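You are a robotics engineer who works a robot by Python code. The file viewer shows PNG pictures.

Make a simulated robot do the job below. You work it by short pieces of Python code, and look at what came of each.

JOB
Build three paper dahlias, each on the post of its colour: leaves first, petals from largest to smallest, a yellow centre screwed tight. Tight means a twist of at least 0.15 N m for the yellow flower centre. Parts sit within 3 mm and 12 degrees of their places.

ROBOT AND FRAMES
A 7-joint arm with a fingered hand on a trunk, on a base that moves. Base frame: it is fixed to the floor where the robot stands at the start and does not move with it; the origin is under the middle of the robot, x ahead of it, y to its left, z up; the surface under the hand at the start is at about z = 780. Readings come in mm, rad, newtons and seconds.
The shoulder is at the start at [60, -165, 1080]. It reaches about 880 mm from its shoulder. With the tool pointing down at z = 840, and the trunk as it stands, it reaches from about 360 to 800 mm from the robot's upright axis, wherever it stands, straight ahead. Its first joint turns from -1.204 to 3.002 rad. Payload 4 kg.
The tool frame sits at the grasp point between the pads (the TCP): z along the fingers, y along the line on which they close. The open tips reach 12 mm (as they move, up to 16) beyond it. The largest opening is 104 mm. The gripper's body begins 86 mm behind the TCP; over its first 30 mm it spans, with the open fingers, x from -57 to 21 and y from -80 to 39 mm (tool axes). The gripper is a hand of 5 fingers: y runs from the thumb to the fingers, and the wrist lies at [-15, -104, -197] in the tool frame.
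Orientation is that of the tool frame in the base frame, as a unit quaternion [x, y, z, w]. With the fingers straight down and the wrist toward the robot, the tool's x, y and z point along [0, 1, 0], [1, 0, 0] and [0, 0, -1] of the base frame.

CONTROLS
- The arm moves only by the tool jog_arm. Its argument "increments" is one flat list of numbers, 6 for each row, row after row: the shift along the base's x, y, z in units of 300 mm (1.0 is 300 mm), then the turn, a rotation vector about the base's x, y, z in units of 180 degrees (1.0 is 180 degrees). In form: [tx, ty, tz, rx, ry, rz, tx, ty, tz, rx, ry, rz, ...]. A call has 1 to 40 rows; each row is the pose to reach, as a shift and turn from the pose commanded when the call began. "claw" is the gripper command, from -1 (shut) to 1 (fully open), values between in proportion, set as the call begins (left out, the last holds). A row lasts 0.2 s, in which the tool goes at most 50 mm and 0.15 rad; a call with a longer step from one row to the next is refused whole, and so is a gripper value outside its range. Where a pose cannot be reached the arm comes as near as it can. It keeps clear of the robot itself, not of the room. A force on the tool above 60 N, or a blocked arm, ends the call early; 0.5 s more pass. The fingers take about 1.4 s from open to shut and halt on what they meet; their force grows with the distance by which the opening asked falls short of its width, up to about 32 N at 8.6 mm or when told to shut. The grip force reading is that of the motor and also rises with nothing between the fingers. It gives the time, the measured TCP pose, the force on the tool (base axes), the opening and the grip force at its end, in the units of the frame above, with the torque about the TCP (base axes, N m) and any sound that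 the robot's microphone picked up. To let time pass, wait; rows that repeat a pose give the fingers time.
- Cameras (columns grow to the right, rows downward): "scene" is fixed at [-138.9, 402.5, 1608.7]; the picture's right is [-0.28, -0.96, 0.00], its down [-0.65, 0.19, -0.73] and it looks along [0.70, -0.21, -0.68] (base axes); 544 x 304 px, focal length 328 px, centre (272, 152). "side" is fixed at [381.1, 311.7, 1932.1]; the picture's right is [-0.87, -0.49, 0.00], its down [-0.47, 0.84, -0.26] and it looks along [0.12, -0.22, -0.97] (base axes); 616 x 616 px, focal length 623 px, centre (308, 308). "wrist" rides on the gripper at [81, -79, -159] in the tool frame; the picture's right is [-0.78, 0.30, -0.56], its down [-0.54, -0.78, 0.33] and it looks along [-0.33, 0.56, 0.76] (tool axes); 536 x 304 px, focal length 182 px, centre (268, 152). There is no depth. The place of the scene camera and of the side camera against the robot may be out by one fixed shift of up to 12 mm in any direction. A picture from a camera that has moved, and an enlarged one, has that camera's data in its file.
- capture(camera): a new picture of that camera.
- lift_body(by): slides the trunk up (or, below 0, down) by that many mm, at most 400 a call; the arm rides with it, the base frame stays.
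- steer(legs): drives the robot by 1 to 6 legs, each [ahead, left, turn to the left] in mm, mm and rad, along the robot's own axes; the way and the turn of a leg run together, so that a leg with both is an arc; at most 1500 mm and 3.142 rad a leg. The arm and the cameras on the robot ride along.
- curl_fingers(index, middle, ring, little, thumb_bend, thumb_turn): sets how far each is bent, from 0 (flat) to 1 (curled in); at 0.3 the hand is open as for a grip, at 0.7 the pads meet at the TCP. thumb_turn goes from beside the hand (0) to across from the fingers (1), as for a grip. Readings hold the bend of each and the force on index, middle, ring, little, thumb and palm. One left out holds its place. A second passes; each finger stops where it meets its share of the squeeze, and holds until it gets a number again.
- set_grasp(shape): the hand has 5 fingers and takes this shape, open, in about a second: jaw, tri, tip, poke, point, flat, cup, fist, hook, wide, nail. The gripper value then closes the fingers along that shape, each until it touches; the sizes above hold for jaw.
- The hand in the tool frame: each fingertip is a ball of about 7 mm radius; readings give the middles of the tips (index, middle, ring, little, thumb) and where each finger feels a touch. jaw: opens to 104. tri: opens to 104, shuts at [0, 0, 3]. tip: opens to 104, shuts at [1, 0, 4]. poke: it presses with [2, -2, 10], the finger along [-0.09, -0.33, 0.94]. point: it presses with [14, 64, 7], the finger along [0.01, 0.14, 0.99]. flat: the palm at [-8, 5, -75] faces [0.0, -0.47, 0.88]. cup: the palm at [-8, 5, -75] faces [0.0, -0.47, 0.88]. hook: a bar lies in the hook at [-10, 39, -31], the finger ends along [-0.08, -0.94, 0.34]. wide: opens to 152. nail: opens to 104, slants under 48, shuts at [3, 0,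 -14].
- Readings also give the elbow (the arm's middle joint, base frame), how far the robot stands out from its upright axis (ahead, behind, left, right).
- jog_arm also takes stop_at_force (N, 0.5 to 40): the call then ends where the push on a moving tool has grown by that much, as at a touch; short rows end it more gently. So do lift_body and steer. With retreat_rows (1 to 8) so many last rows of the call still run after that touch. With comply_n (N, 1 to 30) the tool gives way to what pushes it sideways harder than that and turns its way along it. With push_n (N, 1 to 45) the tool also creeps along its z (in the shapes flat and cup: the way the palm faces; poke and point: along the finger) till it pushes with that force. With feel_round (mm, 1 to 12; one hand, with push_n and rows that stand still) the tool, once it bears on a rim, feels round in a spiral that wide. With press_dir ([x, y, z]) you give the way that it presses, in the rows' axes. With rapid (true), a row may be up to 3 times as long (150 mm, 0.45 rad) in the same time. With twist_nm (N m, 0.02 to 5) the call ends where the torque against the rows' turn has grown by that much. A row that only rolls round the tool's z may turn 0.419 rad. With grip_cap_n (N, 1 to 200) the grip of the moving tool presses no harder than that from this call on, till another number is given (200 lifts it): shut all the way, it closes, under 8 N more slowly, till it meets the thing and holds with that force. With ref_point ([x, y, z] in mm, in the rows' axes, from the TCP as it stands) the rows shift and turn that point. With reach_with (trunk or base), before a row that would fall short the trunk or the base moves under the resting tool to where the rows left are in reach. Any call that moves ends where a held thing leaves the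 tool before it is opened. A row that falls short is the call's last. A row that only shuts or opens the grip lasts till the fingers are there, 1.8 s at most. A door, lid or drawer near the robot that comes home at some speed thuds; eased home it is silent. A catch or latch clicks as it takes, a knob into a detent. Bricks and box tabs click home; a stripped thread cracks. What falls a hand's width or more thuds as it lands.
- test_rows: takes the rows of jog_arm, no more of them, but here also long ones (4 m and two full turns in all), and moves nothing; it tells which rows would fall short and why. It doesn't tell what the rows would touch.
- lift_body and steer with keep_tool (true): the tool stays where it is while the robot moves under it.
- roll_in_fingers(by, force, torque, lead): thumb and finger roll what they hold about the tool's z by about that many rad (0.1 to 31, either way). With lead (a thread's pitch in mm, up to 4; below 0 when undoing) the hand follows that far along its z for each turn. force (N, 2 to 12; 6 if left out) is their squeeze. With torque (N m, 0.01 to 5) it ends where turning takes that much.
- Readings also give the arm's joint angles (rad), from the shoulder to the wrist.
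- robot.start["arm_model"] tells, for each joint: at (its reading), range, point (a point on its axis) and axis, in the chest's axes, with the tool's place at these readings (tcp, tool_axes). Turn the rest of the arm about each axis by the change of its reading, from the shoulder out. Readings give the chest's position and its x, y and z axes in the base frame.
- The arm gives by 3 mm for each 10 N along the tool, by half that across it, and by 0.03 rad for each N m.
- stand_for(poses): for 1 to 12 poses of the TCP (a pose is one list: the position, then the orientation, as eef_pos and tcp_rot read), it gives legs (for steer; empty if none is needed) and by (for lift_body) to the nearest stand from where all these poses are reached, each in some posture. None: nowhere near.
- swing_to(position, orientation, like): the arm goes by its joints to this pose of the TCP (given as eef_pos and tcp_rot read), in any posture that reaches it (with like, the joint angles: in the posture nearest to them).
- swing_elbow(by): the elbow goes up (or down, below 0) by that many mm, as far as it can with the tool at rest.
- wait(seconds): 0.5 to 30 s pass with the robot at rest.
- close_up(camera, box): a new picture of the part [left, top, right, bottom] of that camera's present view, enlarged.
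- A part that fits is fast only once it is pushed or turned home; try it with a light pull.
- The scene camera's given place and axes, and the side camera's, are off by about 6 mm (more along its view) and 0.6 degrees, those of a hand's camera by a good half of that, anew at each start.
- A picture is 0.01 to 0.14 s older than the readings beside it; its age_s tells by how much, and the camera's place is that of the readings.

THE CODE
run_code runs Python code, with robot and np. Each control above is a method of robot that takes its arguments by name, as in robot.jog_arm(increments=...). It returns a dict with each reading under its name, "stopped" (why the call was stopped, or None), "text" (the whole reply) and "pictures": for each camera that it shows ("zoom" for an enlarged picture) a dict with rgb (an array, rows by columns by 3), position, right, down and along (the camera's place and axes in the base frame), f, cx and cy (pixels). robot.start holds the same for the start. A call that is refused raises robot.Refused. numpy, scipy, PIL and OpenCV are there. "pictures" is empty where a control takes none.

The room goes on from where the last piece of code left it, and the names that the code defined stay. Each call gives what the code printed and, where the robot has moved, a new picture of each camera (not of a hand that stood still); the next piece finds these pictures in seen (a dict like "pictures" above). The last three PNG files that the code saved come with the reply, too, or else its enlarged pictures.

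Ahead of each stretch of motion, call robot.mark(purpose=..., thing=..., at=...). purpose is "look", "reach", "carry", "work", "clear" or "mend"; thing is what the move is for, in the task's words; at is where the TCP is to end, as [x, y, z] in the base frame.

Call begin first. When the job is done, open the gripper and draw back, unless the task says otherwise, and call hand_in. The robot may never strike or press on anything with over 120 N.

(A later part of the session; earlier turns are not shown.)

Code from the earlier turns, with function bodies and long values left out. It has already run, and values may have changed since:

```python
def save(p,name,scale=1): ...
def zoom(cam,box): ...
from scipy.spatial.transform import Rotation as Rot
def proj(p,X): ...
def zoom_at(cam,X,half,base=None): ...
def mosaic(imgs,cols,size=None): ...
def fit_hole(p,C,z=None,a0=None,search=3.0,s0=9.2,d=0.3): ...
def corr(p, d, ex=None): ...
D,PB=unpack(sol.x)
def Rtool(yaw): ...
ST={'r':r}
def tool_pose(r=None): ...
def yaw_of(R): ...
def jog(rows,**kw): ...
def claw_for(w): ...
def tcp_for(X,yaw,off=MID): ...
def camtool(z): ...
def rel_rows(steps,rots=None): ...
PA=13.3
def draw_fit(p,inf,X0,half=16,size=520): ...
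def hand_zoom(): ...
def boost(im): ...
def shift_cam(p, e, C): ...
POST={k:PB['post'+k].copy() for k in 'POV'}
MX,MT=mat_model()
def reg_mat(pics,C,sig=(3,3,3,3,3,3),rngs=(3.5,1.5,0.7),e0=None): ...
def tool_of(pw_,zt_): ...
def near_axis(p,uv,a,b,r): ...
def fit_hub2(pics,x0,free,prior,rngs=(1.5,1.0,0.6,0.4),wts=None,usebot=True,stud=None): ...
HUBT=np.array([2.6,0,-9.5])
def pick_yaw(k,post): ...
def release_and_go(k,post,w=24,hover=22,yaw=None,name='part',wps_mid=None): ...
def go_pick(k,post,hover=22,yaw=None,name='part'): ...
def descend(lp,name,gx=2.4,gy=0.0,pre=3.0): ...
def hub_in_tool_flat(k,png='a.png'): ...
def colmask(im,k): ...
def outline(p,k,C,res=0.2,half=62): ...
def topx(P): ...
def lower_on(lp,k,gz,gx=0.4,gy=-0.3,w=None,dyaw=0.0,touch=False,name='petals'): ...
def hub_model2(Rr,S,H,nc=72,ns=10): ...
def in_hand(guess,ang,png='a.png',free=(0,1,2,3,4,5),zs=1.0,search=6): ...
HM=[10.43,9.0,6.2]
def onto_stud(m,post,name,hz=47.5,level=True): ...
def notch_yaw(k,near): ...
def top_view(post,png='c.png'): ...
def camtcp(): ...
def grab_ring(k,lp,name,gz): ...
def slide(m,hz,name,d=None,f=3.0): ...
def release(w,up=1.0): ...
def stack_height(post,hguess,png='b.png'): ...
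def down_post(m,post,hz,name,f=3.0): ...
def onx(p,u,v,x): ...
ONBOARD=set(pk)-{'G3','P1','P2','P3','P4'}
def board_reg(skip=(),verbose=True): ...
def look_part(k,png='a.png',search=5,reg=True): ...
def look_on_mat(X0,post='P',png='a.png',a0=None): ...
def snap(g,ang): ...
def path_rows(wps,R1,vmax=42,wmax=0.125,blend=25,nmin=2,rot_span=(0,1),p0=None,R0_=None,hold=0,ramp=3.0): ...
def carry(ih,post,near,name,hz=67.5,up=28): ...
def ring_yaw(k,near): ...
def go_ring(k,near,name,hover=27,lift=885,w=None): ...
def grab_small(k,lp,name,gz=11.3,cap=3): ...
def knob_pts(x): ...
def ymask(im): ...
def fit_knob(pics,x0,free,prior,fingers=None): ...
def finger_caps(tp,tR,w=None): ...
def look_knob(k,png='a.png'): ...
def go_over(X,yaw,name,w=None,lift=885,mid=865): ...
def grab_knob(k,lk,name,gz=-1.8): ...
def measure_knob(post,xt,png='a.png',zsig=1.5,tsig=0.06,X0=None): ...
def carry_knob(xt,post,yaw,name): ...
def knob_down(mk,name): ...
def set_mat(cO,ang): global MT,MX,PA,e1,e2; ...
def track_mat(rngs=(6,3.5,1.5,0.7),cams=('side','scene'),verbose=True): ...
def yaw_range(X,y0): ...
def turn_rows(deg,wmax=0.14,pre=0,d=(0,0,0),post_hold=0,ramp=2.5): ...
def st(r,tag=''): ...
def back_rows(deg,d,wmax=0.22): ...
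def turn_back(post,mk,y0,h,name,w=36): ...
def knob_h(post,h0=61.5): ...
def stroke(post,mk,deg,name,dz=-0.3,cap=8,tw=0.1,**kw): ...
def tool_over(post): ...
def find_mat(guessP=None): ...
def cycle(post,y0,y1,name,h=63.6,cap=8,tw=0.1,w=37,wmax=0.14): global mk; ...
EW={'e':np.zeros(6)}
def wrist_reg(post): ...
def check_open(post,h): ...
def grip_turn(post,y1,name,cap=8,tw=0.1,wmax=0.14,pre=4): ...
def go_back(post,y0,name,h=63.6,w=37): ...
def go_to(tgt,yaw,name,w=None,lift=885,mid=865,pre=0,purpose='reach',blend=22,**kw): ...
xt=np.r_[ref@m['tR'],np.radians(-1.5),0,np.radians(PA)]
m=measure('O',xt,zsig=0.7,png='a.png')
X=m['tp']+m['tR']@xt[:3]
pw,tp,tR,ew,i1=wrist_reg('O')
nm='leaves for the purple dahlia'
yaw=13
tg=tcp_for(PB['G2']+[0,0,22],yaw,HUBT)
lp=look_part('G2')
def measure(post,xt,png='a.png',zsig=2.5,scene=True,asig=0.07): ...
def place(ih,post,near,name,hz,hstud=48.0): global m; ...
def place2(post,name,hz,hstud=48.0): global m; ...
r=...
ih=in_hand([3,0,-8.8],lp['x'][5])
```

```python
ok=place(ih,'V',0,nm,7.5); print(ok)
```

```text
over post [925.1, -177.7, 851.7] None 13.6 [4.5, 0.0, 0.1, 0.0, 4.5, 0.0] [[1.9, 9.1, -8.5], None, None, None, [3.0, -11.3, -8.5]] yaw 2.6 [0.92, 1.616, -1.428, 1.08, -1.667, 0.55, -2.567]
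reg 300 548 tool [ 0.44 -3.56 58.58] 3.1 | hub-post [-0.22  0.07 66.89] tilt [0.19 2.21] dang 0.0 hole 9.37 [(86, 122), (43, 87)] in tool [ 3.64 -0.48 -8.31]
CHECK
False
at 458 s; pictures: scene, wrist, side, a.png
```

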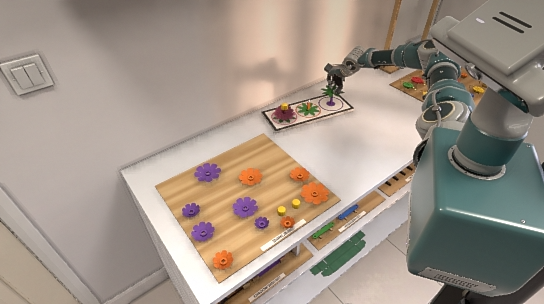

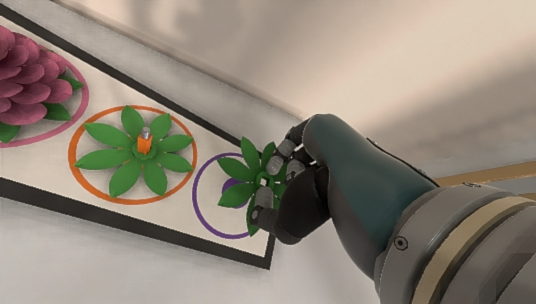

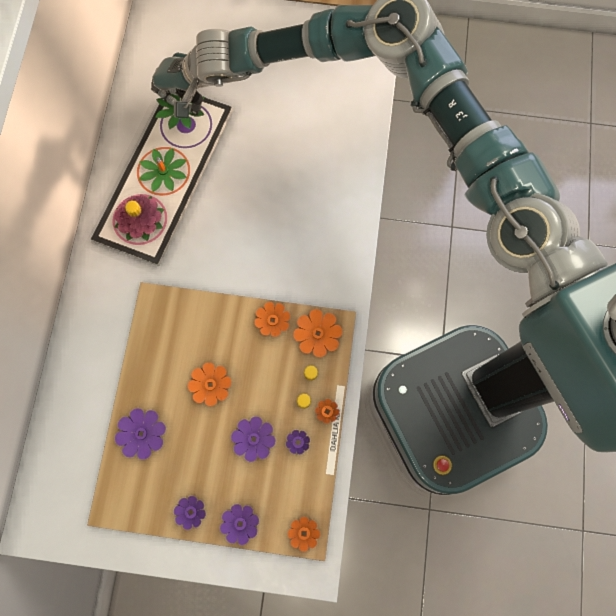

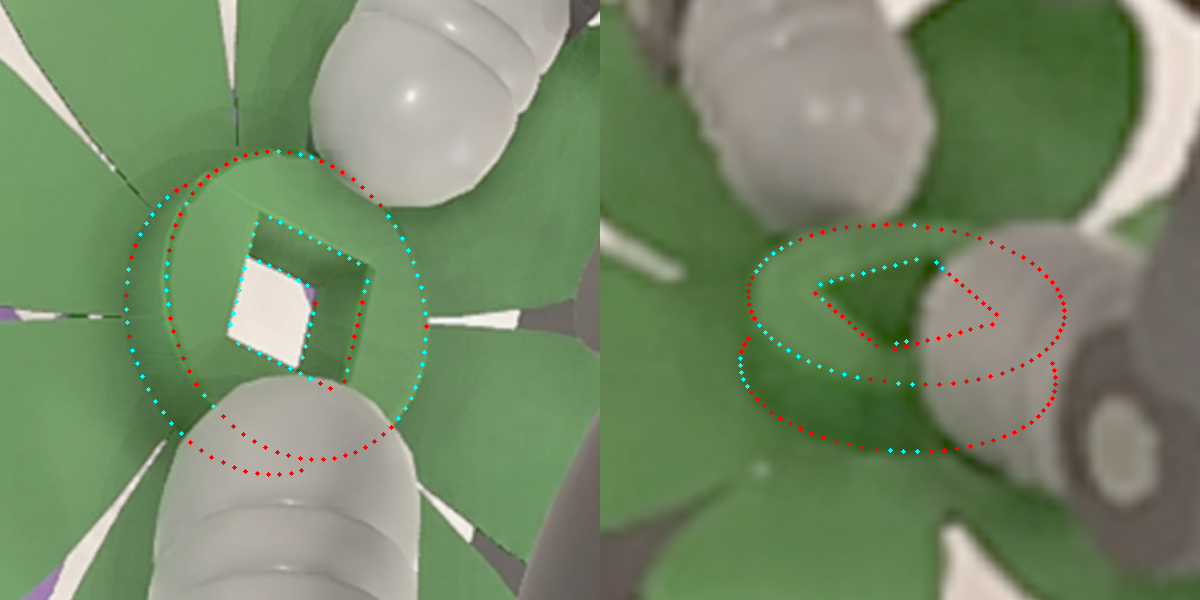

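```python
m['x'][3:5]*=0.3; m['xt'][3:5]*=0.3
ok=place2('V',nm,7.5); print(ok)
```

```text
on stud None [0.0, -0.4, -0.2] [4.5, 0.1, 0.0, 0.0, 4.6, 0.1]
reg 272 508 tool [ 1.02 -3.05 39.67] 3.0 | hub-post [ 0.47  0.1  47.18] tilt [0.2  0.73] dang -3.4 hole 9.61 [(69, 83), (43, 62)] in tool [ 3.15 -0.41 -7.52]
down post None [0.6, 0.6, -0.5] [4.7, 0.0, 0.1, 0.0, 4.5, 0.0] 13.5
reg 246 477 tool [ 0.88 -3.84  0.1 ] 3.0 | hub-post [ 0.61 -0.77  6.95] tilt [4.45 2.63] dang -3.3 hole 9.3 [(49, 59), (33, 46)] in tool [ 3.05 -0.12 -6.87]
True
at 463 s; pictures: scene, wrist, side, b.png, c.png
```

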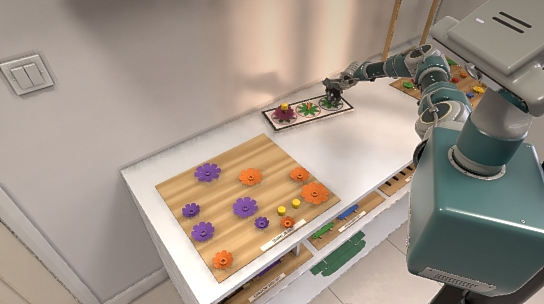

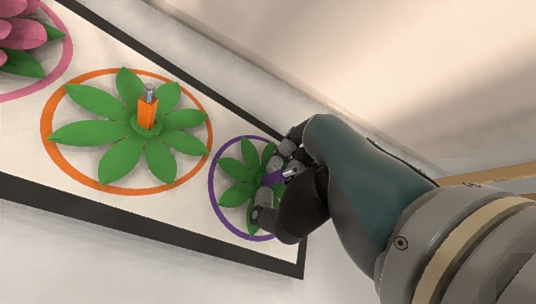

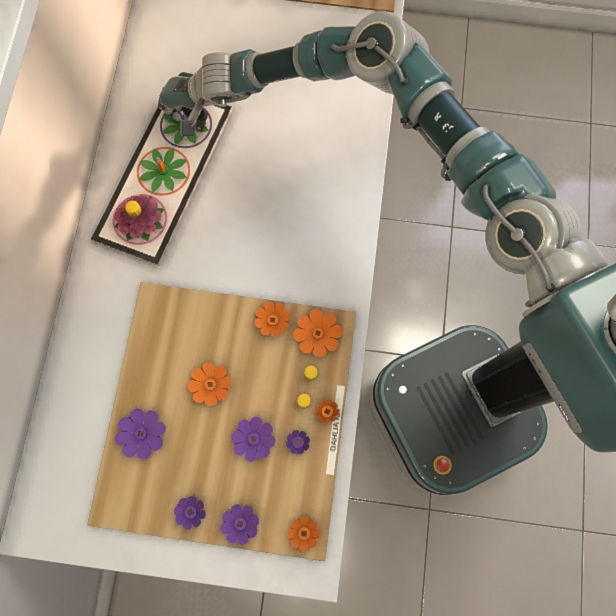

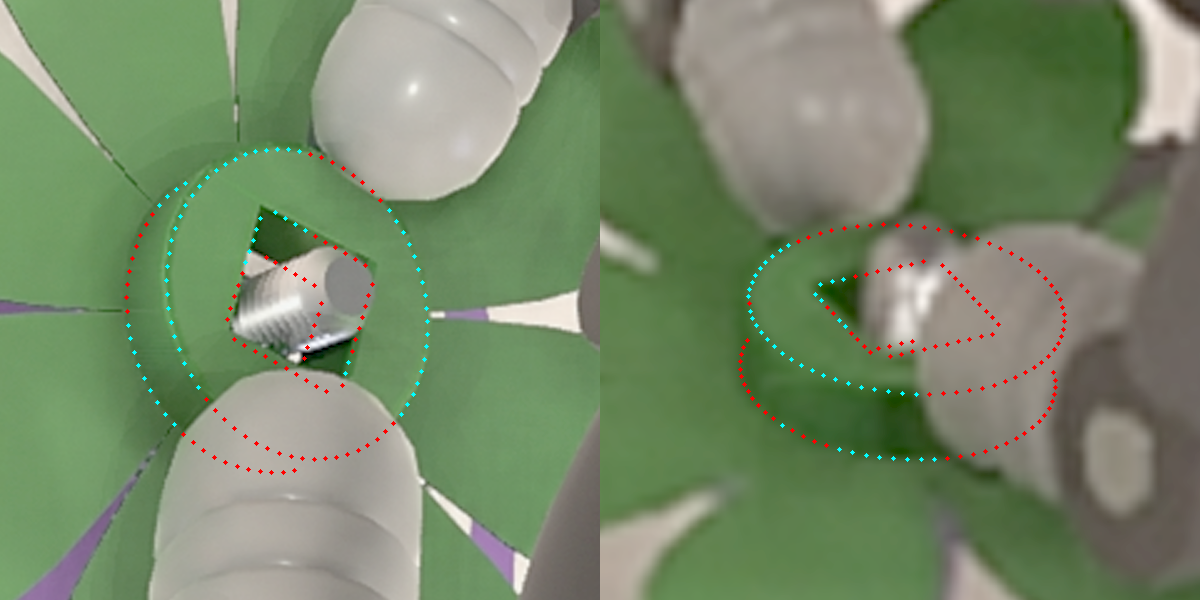

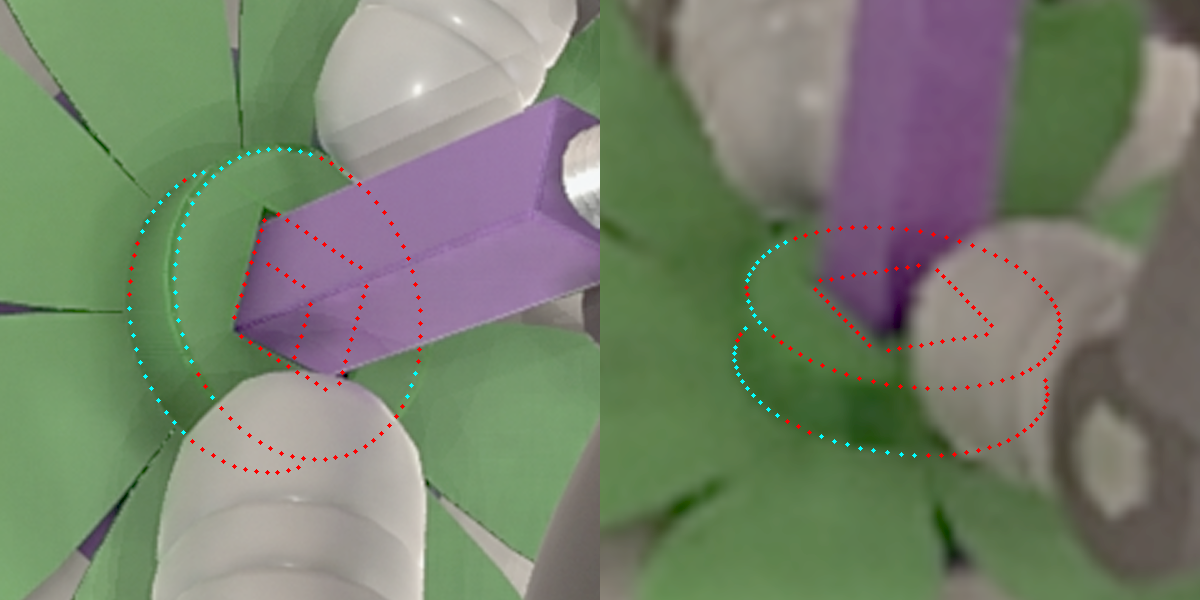

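```python
def test_pick(k,yaw,zs=(60,5)):
    p0,R0=tool_pose(); rv=(Rtool(np.radians(yaw))*R0.inv()).as_rotvec()
    rows=[np.r_[(np.r_[p0[:2],888]-p0)/300,0,0,0]]+[np.r_[(PB[k]+[0,0,z]-p0)/300,rv/np.pi] for z in zs]
    t=robot.test_rows(increments=[float(v) for v in np.ravel(rows)])['text']; print(k,yaw,t.split('\n')[0][:170])
for k,ys in dict(O1=(-33,57),O2=(12.8,),O3=(21,),O4=(28.2,),O5=(69.2,-20.8),V1=(66.1,-23.9),V2=(-1.5,),V3=(66.1,-23.9),V4=(20.6,),V5=(-1.5,88.5),Y1=(20,),Y2=(20,)).items():
    for y in ys: test_pick(k,y)
```

```text
O1 -33 every row is in reach
O1 57 would fall short: row 2, 3 (row 2: joint 4 at its end (1 is at the shoulder); short by 24.0 mm and 0.035 rad; another posture of the arm reaches the last pose; with reach
O2 12.8 every row is in reach
O3 21 every row is in reach
O4 28.2 every row is in reach
O5 69.2 every row is in reach
O5 -20.8 every row is in reach
V1 66.1 every row is in reach
V1 -23.9 every row is in reach
V2 -1.5 every row is in reach
V3 66.1 every row is in reach
V3 -23.9 every row is in reach
V4 20.6 every row is in reach
V5 -1.5 every row is in reach
V5 88.5 every row is in reach
Y1 20 every row is in reach
Y2 20 every row is in reach
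at 463 s; pictures: scene, wrist, side
```

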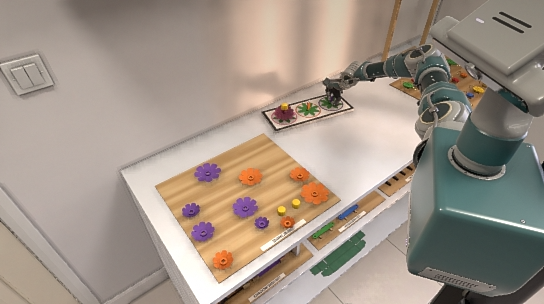

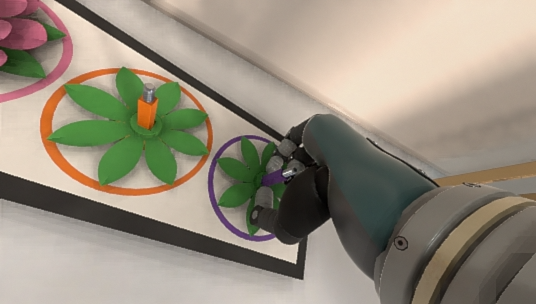

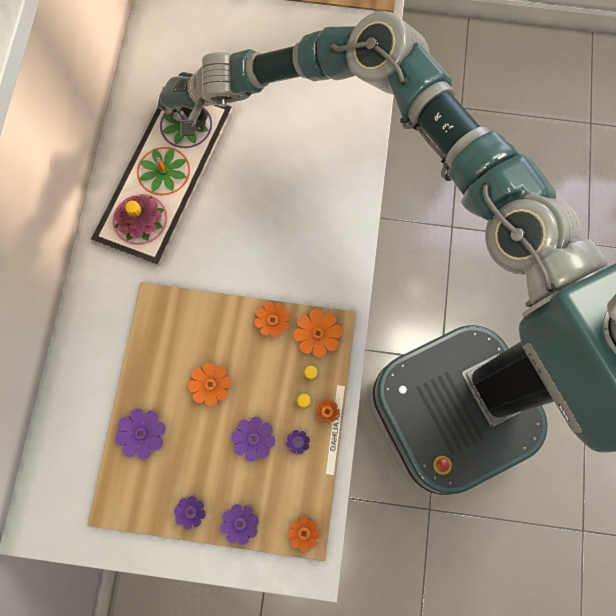

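```python
robot.mark(purpose='clear',thing=nm,at=[float(v) for v in tool_pose()[0]])
r=jog(rel_rows([[0,0,0],[0,0,.5]]),claw=claw_for(25)); st(r,'open')
nm='largest orange petals'; k='O1'
yaw=ring_yaw(k,-33); tg=tcp_for(PB[k]+[0,0,27],yaw,[0,0,7.5])
r=go_to(tg,yaw,nm,lift=888,mid=868,blend=24)
r=robot.set_grasp(shape='tip'); ST['r']=r; st(r,'tip')
lp=look_part(k)
track_mat(); top_view('V')
```

```text
open t 465.0 stop: None yaw 3.1 w 24.6 F [-0.7, 0.8, -0.3] T [-0.03, 0.01, 0.01] ff [0.1, 0.1, 0.0, 0.1, 0.1, 0.0] None None
at [476.4, 80.3, 826.8] None yaw -33.0 w 24.6 [1.302, 1.002, -1.908, 2.334, -2.189, 1.925, -0.173]
tip t 470.8 stop: None yaw -33.2 w 98.4 F [-0.3, -0.1, 0.2] T [-0.01, -0.01, -0.03] ff [0.1, 0.0, 0.0, 0.0, 0.1, 0.0] None None
board reg ['O2', 'O3'] [ 1.55  1.35 -1.43 -0.7   0.25  2.1 ] sd z 0.33 res 0.5
O1 seen-off [ 0.09 -0.08] dz by size 0.02 ang 12.2 11.8 score 6.1 143 153 in tool [-2.07  0.49 34.7 ] tool [479.29  81.57 825.07] eef [476.4, 80.4, 826.9]
mat 1085 1418 angle 8.08 shift from start: P [7.79 3.91] O [-2.28  1.98] V [-12.29   0.1 ]
at 471 s; pictures: scene, wrist, side, a.png, c.png
```

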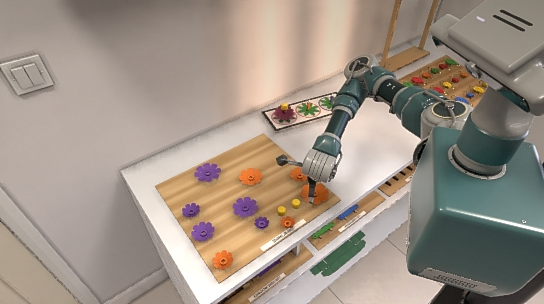

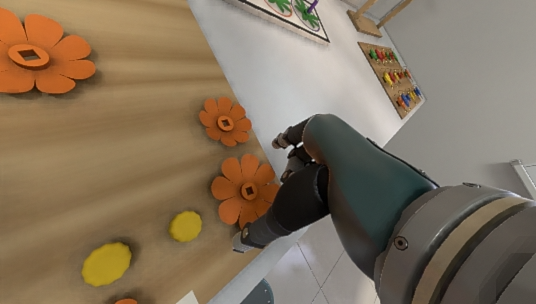

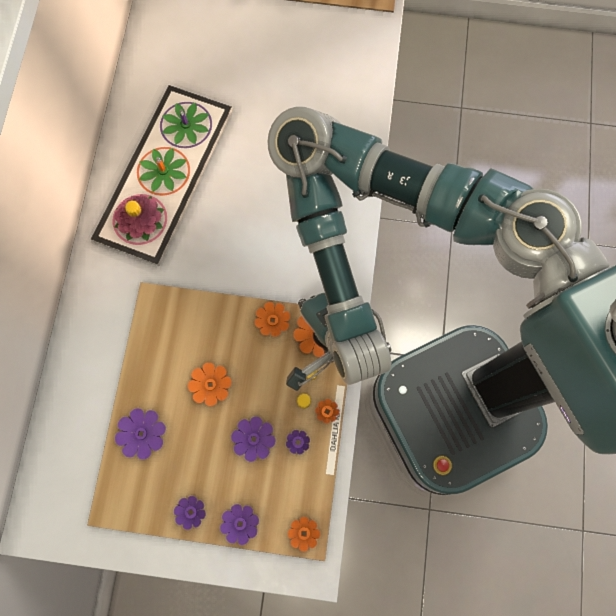

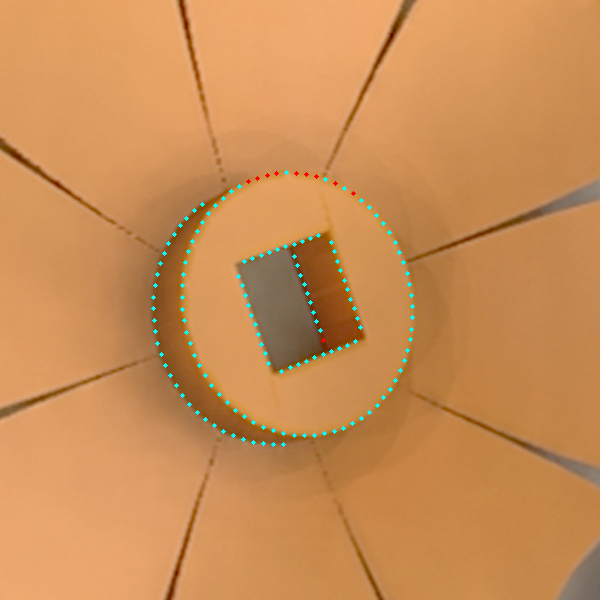

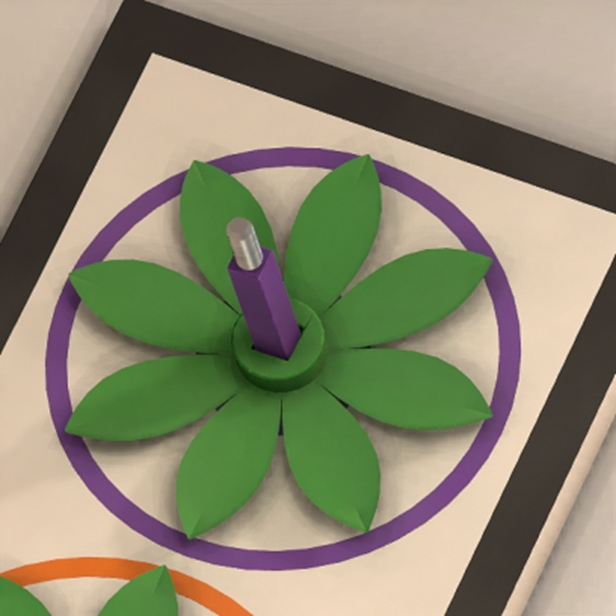

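```python
g=grab_ring(k,lp,nm,5.0)
ih=in_hand(g,lp['x'][5])
save(robot.capture(camera='wrist')['pictures']['wrist'],'b.png',2)
```

```text
down [475.4, 78.3, 795.6] [-0.2, 0.0, 0.5] [0.4, 0.0, 0.0, 0.1, 0.5, 0.0] [[-0.6, 53.2, 10.0], None, None, None, [-0.3, -53.1, 10.0]] None [0.2, 53.5, 4.1] [-0.3, -53.4, 3.5]
cam tcp [476.89  79.64 795.11]
shut 73.6 [-0.2, 0.0, 3.4] [5.4, 0.0, 0.0, 0.1, 4.6, 0.1] [[1.7, 42.3, 7.1], None, None, None, [0.8, -43.2, 5.6]] [0.0, 41.3, 3.9] [0.1, -43.9, 4.8]
in hand [-0.64  0.96  3.66] tilt [-2.04  1.7 ] hole-yaw 44.3 [10.43  9.    6.2 ] score 5.1 147 155
at 474 s; pictures: scene, wrist, side, a.png, b.png
```

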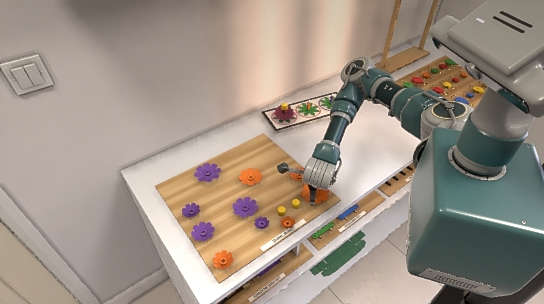

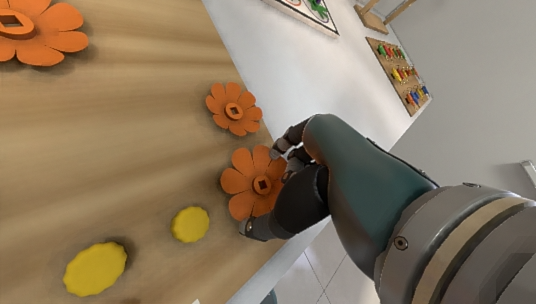

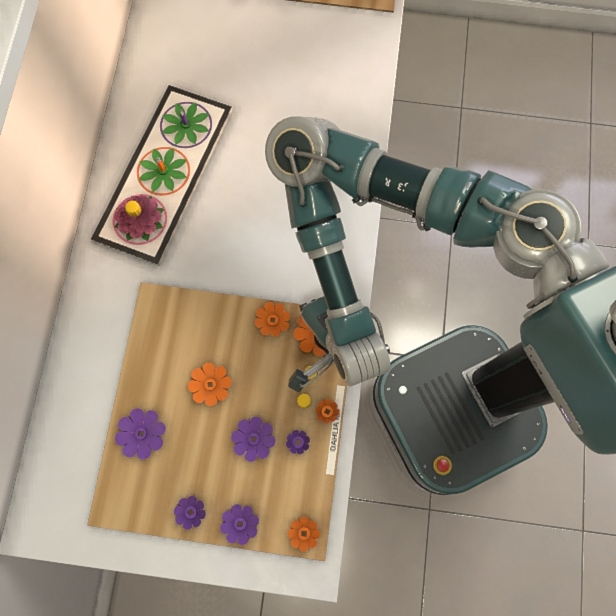

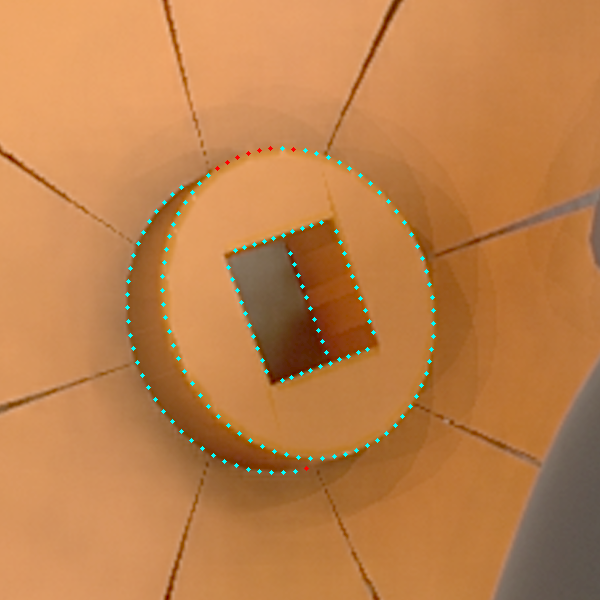

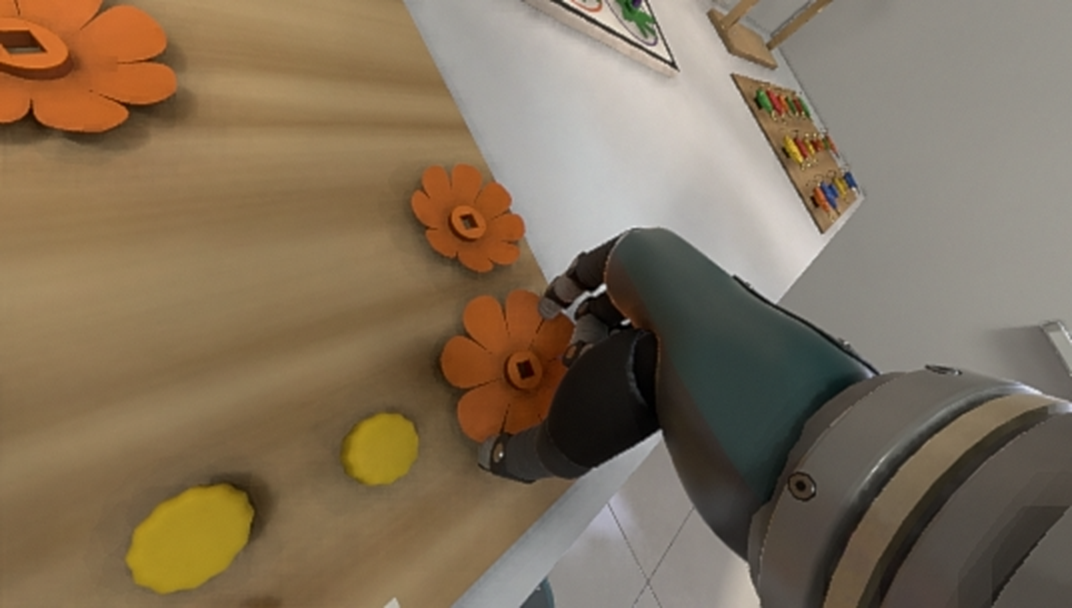

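```python
def lift_check(k,g,ang,name,h=10):
    robot.mark(purpose='carry',thing=name,at=[float(v) for v in tool_pose()[0]+[0,0,h]])
    r=jog(rel_rows([[0,0,.2*h],[0,0,.6*h],[0,0,h]])); st(r,'lift')
    ih=in_hand(g,ang,zs=1.5)
    ok=r['finger forces'][0]>2 and r['finger forces'][4]>2 and np.degrees(np.linalg.norm(ih['xt'][3:5]))<7 and ih['n']>90
    if ok: ONBOARD.discard(k)
    return ih,ok
ih,ok=lift_check(k,ih['xt'][:3]+[0,0,.6],lp['x'][5],nm)
if ok: ok=place(ih,'O',-37,nm,14.3)
print(ok)
```

```text
lift t 475.1 stop: None yaw -32.8 w 68.4 F [-0.2, 0.4, -0.2] T [-0.02, 0.0, 0.02] ff [5.2, 0.1, 0.1, 0.1, 5.3, 0.1] [[-0.4, 37.6, 2.7], None, None, None, [-0.7, -40.2, 1.4]] None
in hand [-0.29  0.63  2.66] tilt [-1.19  1.14] hole-yaw 44.0 [10.43  9.    6.2 ] score 3.7 146 154
over post [907.3, -62.3, 861.2] None 64.8 [5.2, 0.0, 0.0, 0.1, 5.1, 0.0] [[-0.8, 36.5, 2.4], None, None, None, [-0.4, -40.1, -1.6]] yaw -35.9 [1.536, 1.346, -1.932, 1.157, -2.119, 1.161, -1.497]
Traceback (most recent call last):
  File "code129", line 2, in measure
    pw,tp,tR,ew,i1=wrist_reg(post); X0=tp+tR@np.array(xt[:3]); pics=[pw]
                   ~~~~~~~~~^^^^^^
  File "code110", line 8, in wrist_reg
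    ew,i1=reg_mat(pics,C,rngs=rg,e0=e0)
          ~~~~~~~^^^^^^^^^^^^^^^^^^^^^^
  File "code31", line 27, in reg_mat
    uv,n,g,ca,cb=edge_meas(img,q,MX[m],MT[m],max(rg*ppm*0.8,1.2))
                 ~~~~~~~~~^^^^^^^^^^^^^^^^^^^^^^^^^^^^^^^^^^^^^^^
  File "code27", line 4, in edge_meas
    s=np.arange(-rng-3,rng+3+1e-6,step)
ValueError: arange: cannot compute length
at 480 s; pictures: scene, wrist, side, a.png
```

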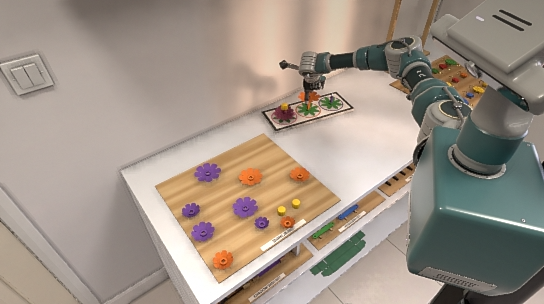

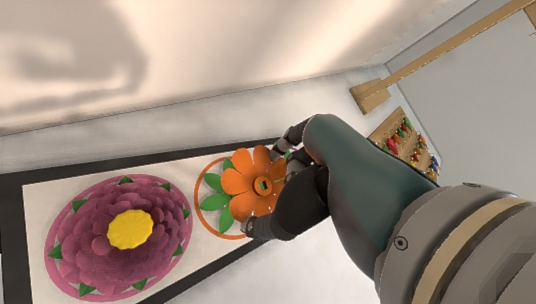

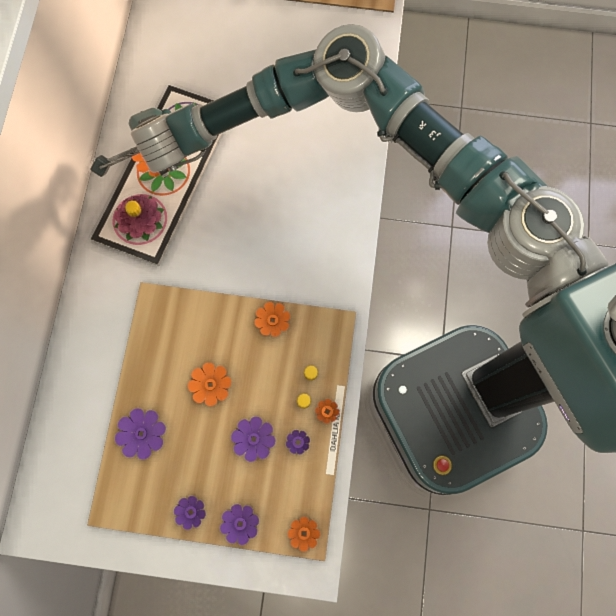

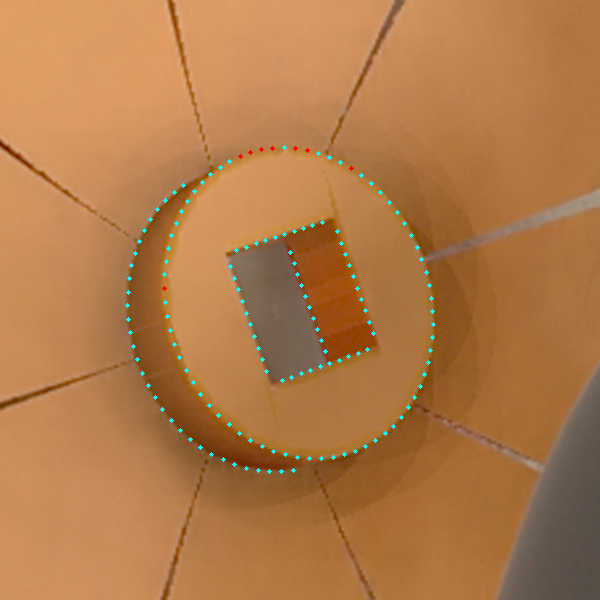

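```python
def wrist_reg(post):
    zh=hand_zoom(); C=POST[post]+[0,0,50]
    Wc=corr(robot.capture(camera='wrist')['pictures']['wrist'],D['wrist']); uv=proj(Wc,MX); wv=(MX-Wc['position'])@Wc['along']
    free=~((uv[:,0]>285)&(uv[:,1]>115)&(uv[:,1]<250))
    pics=[]
    for b in ([140,120,318,221],[160,200,338,301],[180,30,358,131],[10,130,188,231]):
        n=((wv>50)&free&(uv[:,0]>b[0]+6)&(uv[:,0]<b[2]-6)&(uv[:,1]>b[1]+6)&(uv[:,1]<b[3]-6)).sum()
        if n>=30 and (b[0]>100 or post!='P') and (b[1]>100 or yaw_of(tool_pose()[1])<-25): pics.append(corr(zoom('wrist',b),D['wrist']))
    best=None
    for e0,rg in ((None,(5,3,1.5,0.7)),(EW['e'],(3,1.5,0.7))):
        try: ew,i1=reg_mat(pics,C,rngs=rg,e0=e0)
        except Exception as ex: print('reg fail',ex); continue
        if best is None or i1['n']>best[1]['n']: best=(ew,i1)
    ew,i1=best
    if i1['n']>300: EW['e']=0.7*EW['e']+0.3*ew
    pw=shift_cam(corr(zh,D['wrist']),ew,C); tp,tR=tool_of(pw,camtool(zh))
    return pw,tp,tR,ew,i1
m=measure('O',np.r_[-0.3,0.6,1.2,-0.02,0.02,np.radians(PA)],png='a.png')
r=robot.test_rows(increments=[0.0]*6); print(EW)
```

```text
reg 321 564 tool [-0.25  1.09 68.68] -35.5 | hub-post [-1.09  0.63 66.73] tilt [-0.69  2.26] dang 1.0 hole 9.04 [(127, 155), (43, 83)] in tool [-0.86 -0.43  1.94]
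{'e': array([ 1.55,  0.86, -1.03, -3.63,  0.47,  1.09])}
at 480 s; pictures: scene, wrist, side, a.png
```

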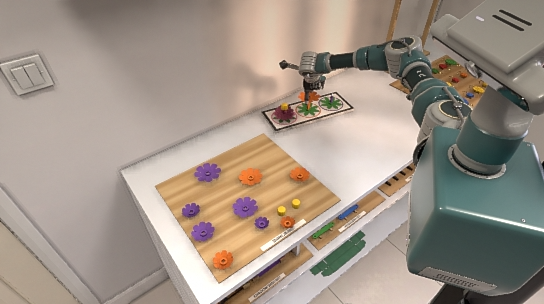

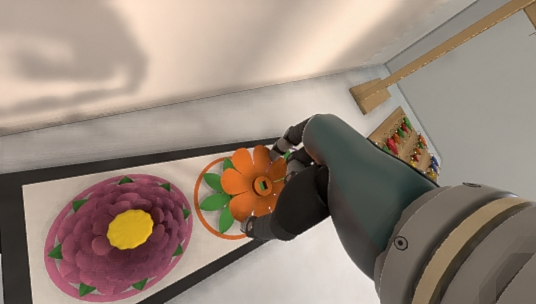

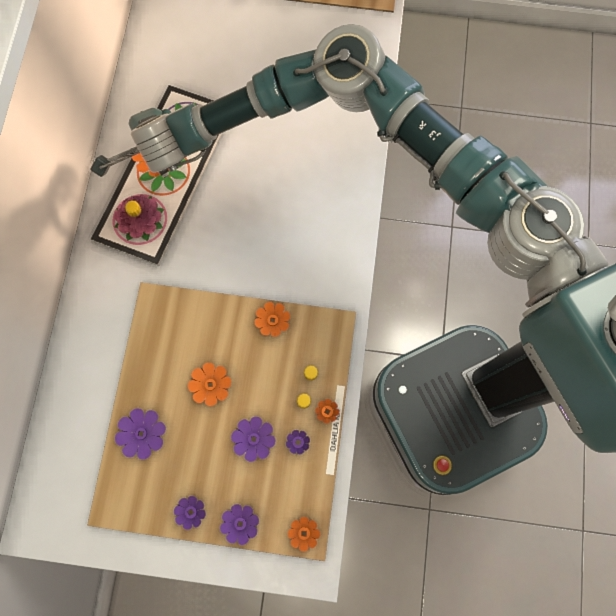

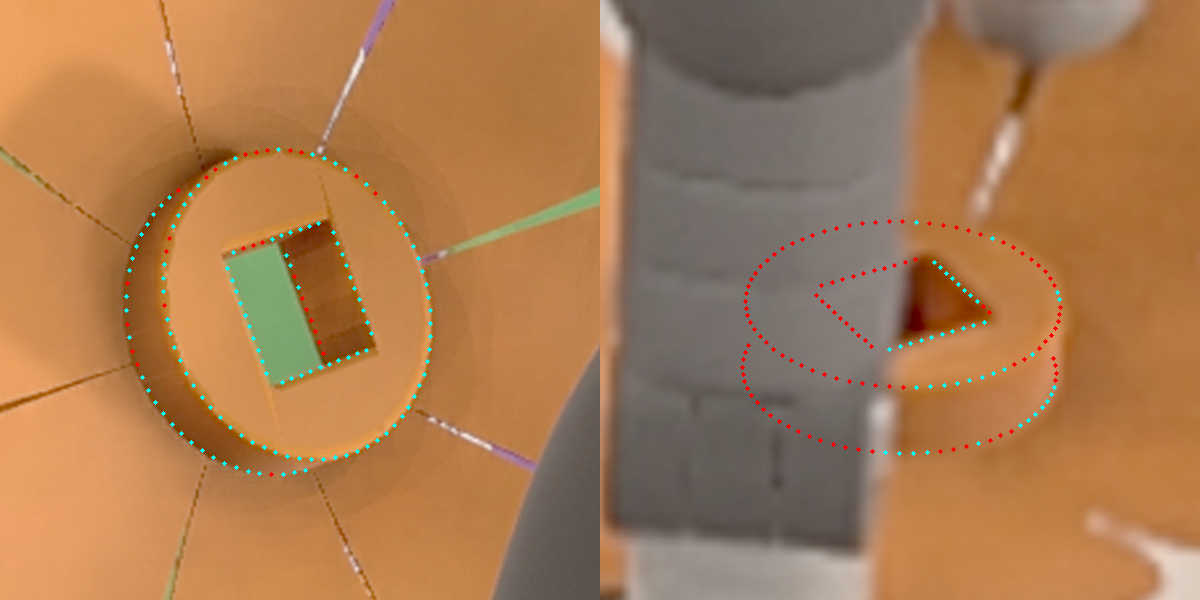

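```python
m['x'][3:5]*=0.5
ok=place2('O',nm,16.5); print(ok); st(ST['r'])
```

```text
on stud None [0.1, 0.4, -0.3] [6.0, 0.0, 0.0, 0.1, 5.9, 0.1]
reg 291 572 tool [ 1.45  0.83 50.18] -35.5 | hub-post [ 0.95  0.59 48.32] tilt [-0.52  2.37] dang 0.1 hole 9.18 [(101, 123), (16, 57)] in tool [-0.49 -0.28  1.86]
down post None [-0.4, -0.9, 0.1] [6.9, 0.4, 0.0, 0.0, 6.8, 0.0] 63.2
reg 287 546 tool [ 0.77  0.43 18.46] -35.5 | hub-post [ 0.28  0.44 17.15] tilt [0.99 3.61] dang 0.4 hole 9.3 [(77, 90), (11, 45)] in tool [-0.28 -0.41  1.31]
True
 t 485.0 stop: None yaw -35.6 w 63.2 F [-0.4, -0.9, 0.1] T [0.04, 0.0, 0.0] ff [6.9, 0.4, 0.0, 0.0, 6.8, 0.0] [[-1.2, 36.3, 2.4], None, None, None, [1.0, -38.9, -1.2]] None
at 485 s; pictures: scene, wrist, side, b.png, c.png
```

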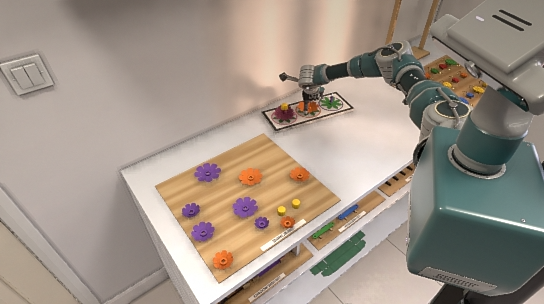

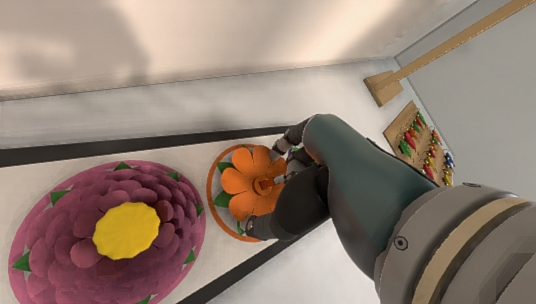

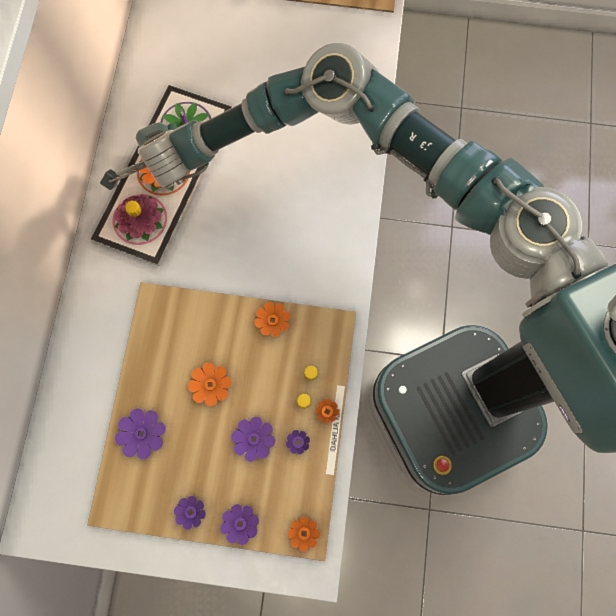

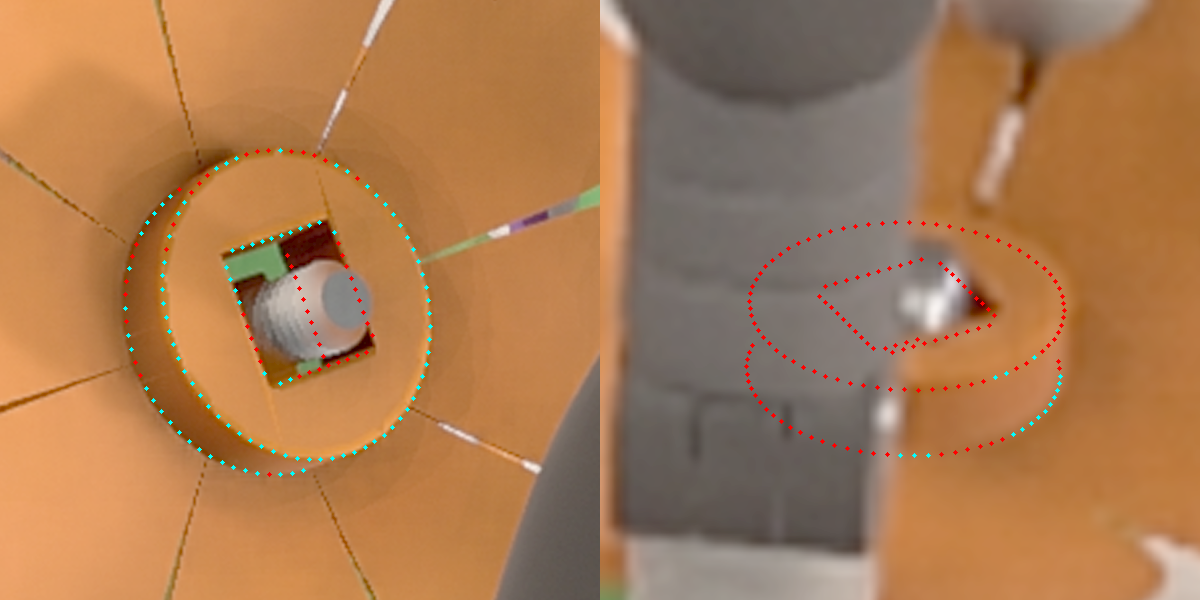

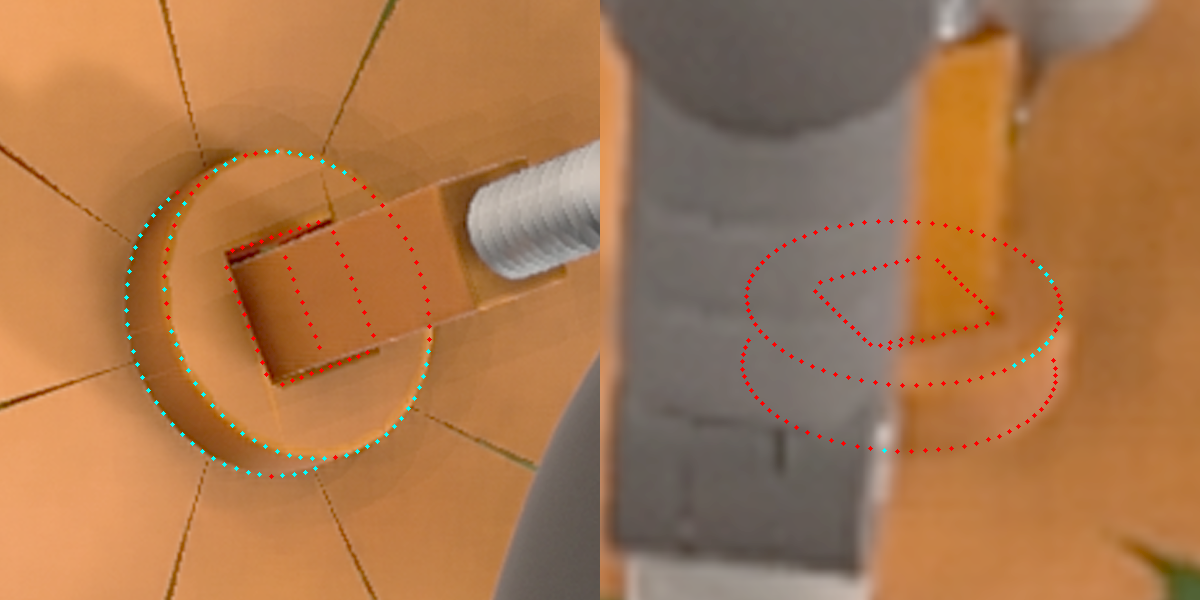

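```python
release(92); h=stack_height('O',13.6)
if abs(h-13.6)<1.6:
    k='O2'; nm='second orange petals'
    r=go_ring(k,12.8,nm); lp=look_part(k); top_view('O')
```

```text
open 88.6 [-1.0, -0.3, 0.8] None [0.0, 1.0, 0.0, 0.0, 0.0, 0.0] [0.3, 54.2, 3.8] [0.1, -54.1, 2.4]
stack top [-0.14 -0.07 14.63] 71 90
at [603.5, 261.6, 824.3] None yaw 12.8 [1.473, 0.906, -1.934, 1.841, -2.419, 1.344, -1.199]
board reg ['V1', 'V2'] [ 0.98  0.74 -1.44 -0.14 -0.    0.77] sd z 0.29 res 0.2
O2 seen-off [ 0.1 -0. ] dz by size -0.31 ang 35.7 35.2 score 6.8 148 157 in tool [-2.35 -0.79 34.06] tool [605.65 263.49 824.44] eef [603.5, 261.6, 824.3]
at 490 s; pictures: scene, wrist, side, b.png, a.png, c.png
```

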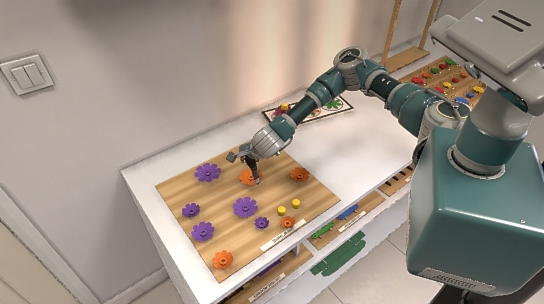

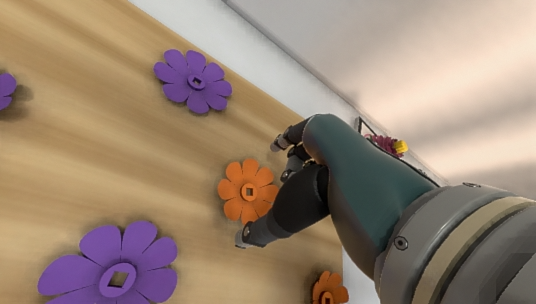

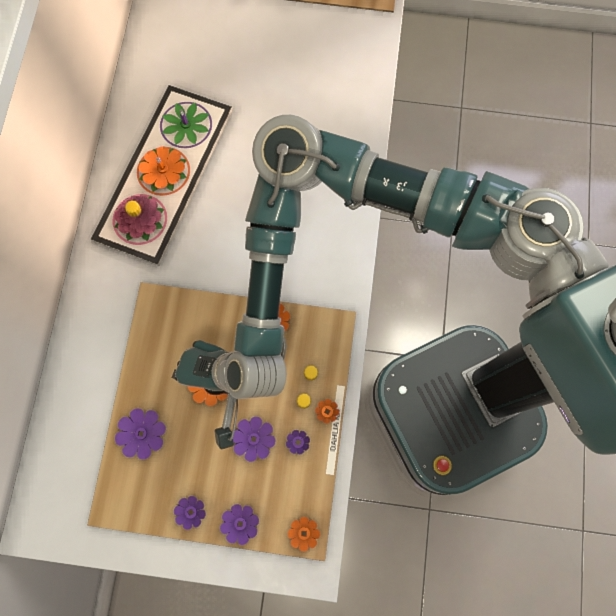

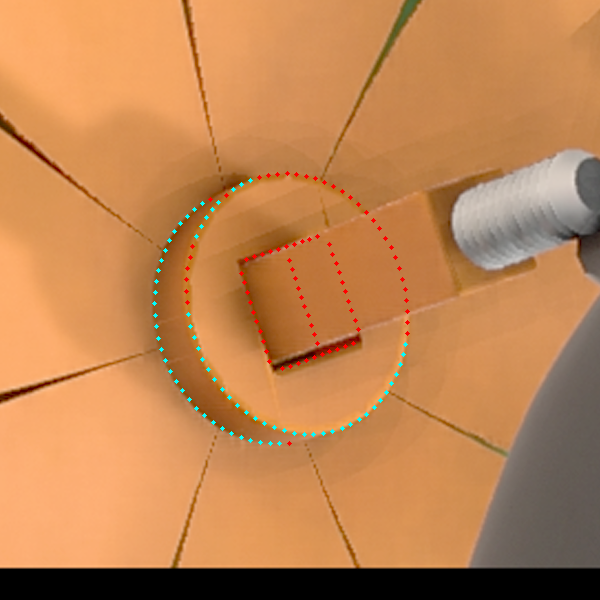

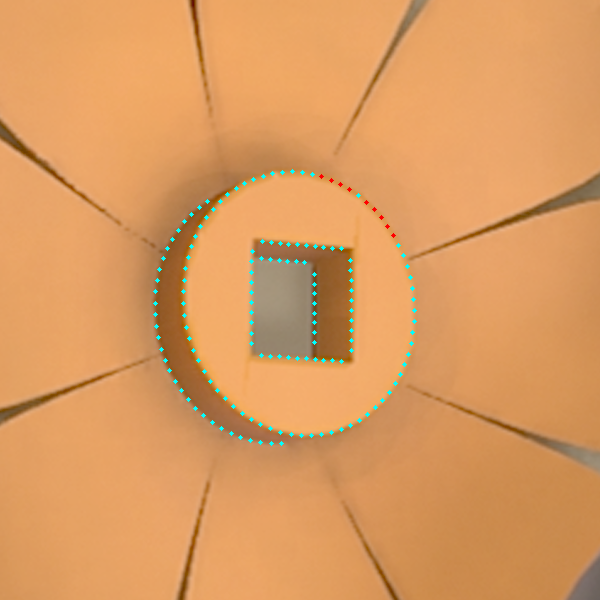

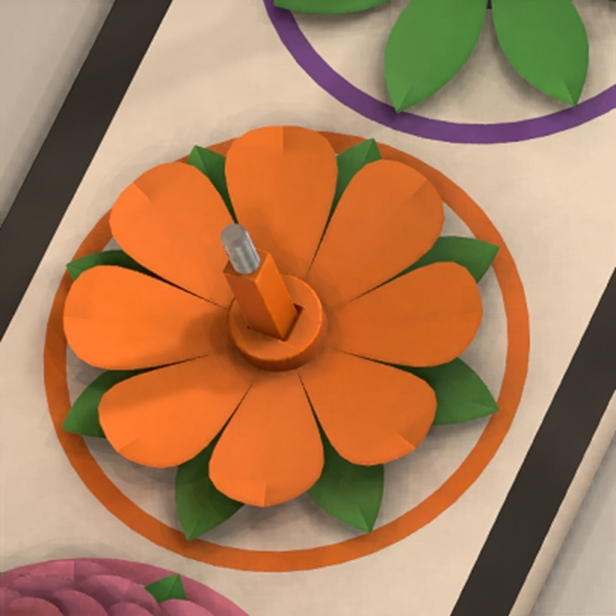

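```python
g=grab_ring(k,lp,nm,5.6)
ih,ok=lift_check(k,g-[0,0,1],lp['x'][5],nm)
if ok: ok=place(ih,'O',-14,nm,25.5)
print(ok); st(ST['r'])
```

```text
down [604.5, 259.4, 796.6] [-1.2, 0.2, 2.1] [1.9, 0.0, 0.1, 0.0, 0.1, 0.0] [[3.4, 49.6, 10.5], None, None, None, None] None [0.2, 45.1, 4.2] [-0.4, -46.0, 2.7]
cam tcp [605.48 260.74 796.79]
shut 63.5 [-0.1, -0.3, 4.7] [5.6, 0.0, 0.1, 0.0, 4.9, 0.0] [[0.8, 37.5, 4.5], None, None, None, [1.4, -38.0, 4.0]] [0.0, 38.3, 4.1] [0.0, -39.0, 3.4]
lift t 493.8 stop: None yaw 13.0 w 62.8 F [-0.5, -0.3, -0.4] T [-0.02, 0.02, -0.02] ff [4.5, 0.0, 0.1, 0.0, 4.5, 0.1] [[0.5, 34.9, 0.1], None, None, None, [0.3, -34.4, 0.1]] None
in hand [-0.82  2.16  4.57] tilt [-1.73 -0.05] hole-yaw 22.1 [10.43  9.    6.2 ] score 6.5 157 158
over post [909.1, -59.6, 863.3] None 60.4 [4.8, 0.0, 0.1, 0.0, 4.3, 0.0] [[0.1, 35.2, -0.1], None, None, None, [-0.4, -35.3, -0.5]] yaw -14.0 [1.473, 1.452, -1.845, 1.243, -2.129, 0.93, -1.836]
reg 411 525 tool [ 0.73  3.7  71.34] -13.5 | hub-post [ 2.82  2.45 67.26] tilt [-1.5   1.41] dang -0.0 hole 9.21 [(134, 157), (63, 76)] in tool [-0.74  2.35  4.06]
on stud None [-0.5, -0.2, 0.0] [5.0, 0.1, 0.0, 0.1, 4.5, 0.0]
reg 404 553 tool [-3.13 -0.04 52.54] -13.6 | hub-post [-0.79 -1.5  47.92] tilt [-0.94  1.22] dang 0.2 hole 9.04 [(106, 122), (38, 52)] in tool [-1.01  2.58  4.61]
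down post None [-0.3, 0.6, 0.1] [5.0, 0.0, 0.0, 0.0, 4.6, 0.1] 60.0
reg 355 568 tool [-2.04  1.82 29.52] -13.6 | hub-post [ 0.02  0.53 25.61] tilt [0.57 1.28] dang -1.5 hole 9.3 [(77, 91), (40, 50)] in tool [-0.89  2.28  3.9 ]
True
 t 503.3 stop: None yaw -13.7 w 60.0 F [-0.3, 0.6, 0.1] T [0.02, 0.0, 0.01] ff [5.0, 0.0, 0.0, 0.0, 4.6, 0.1] [[-0.9, 36.1, -0.1], None, None, None, [0.0, -34.4, -1.2]] None
at 503 s; pictures: scene, wrist, side, a.png, b.png, c.png
```

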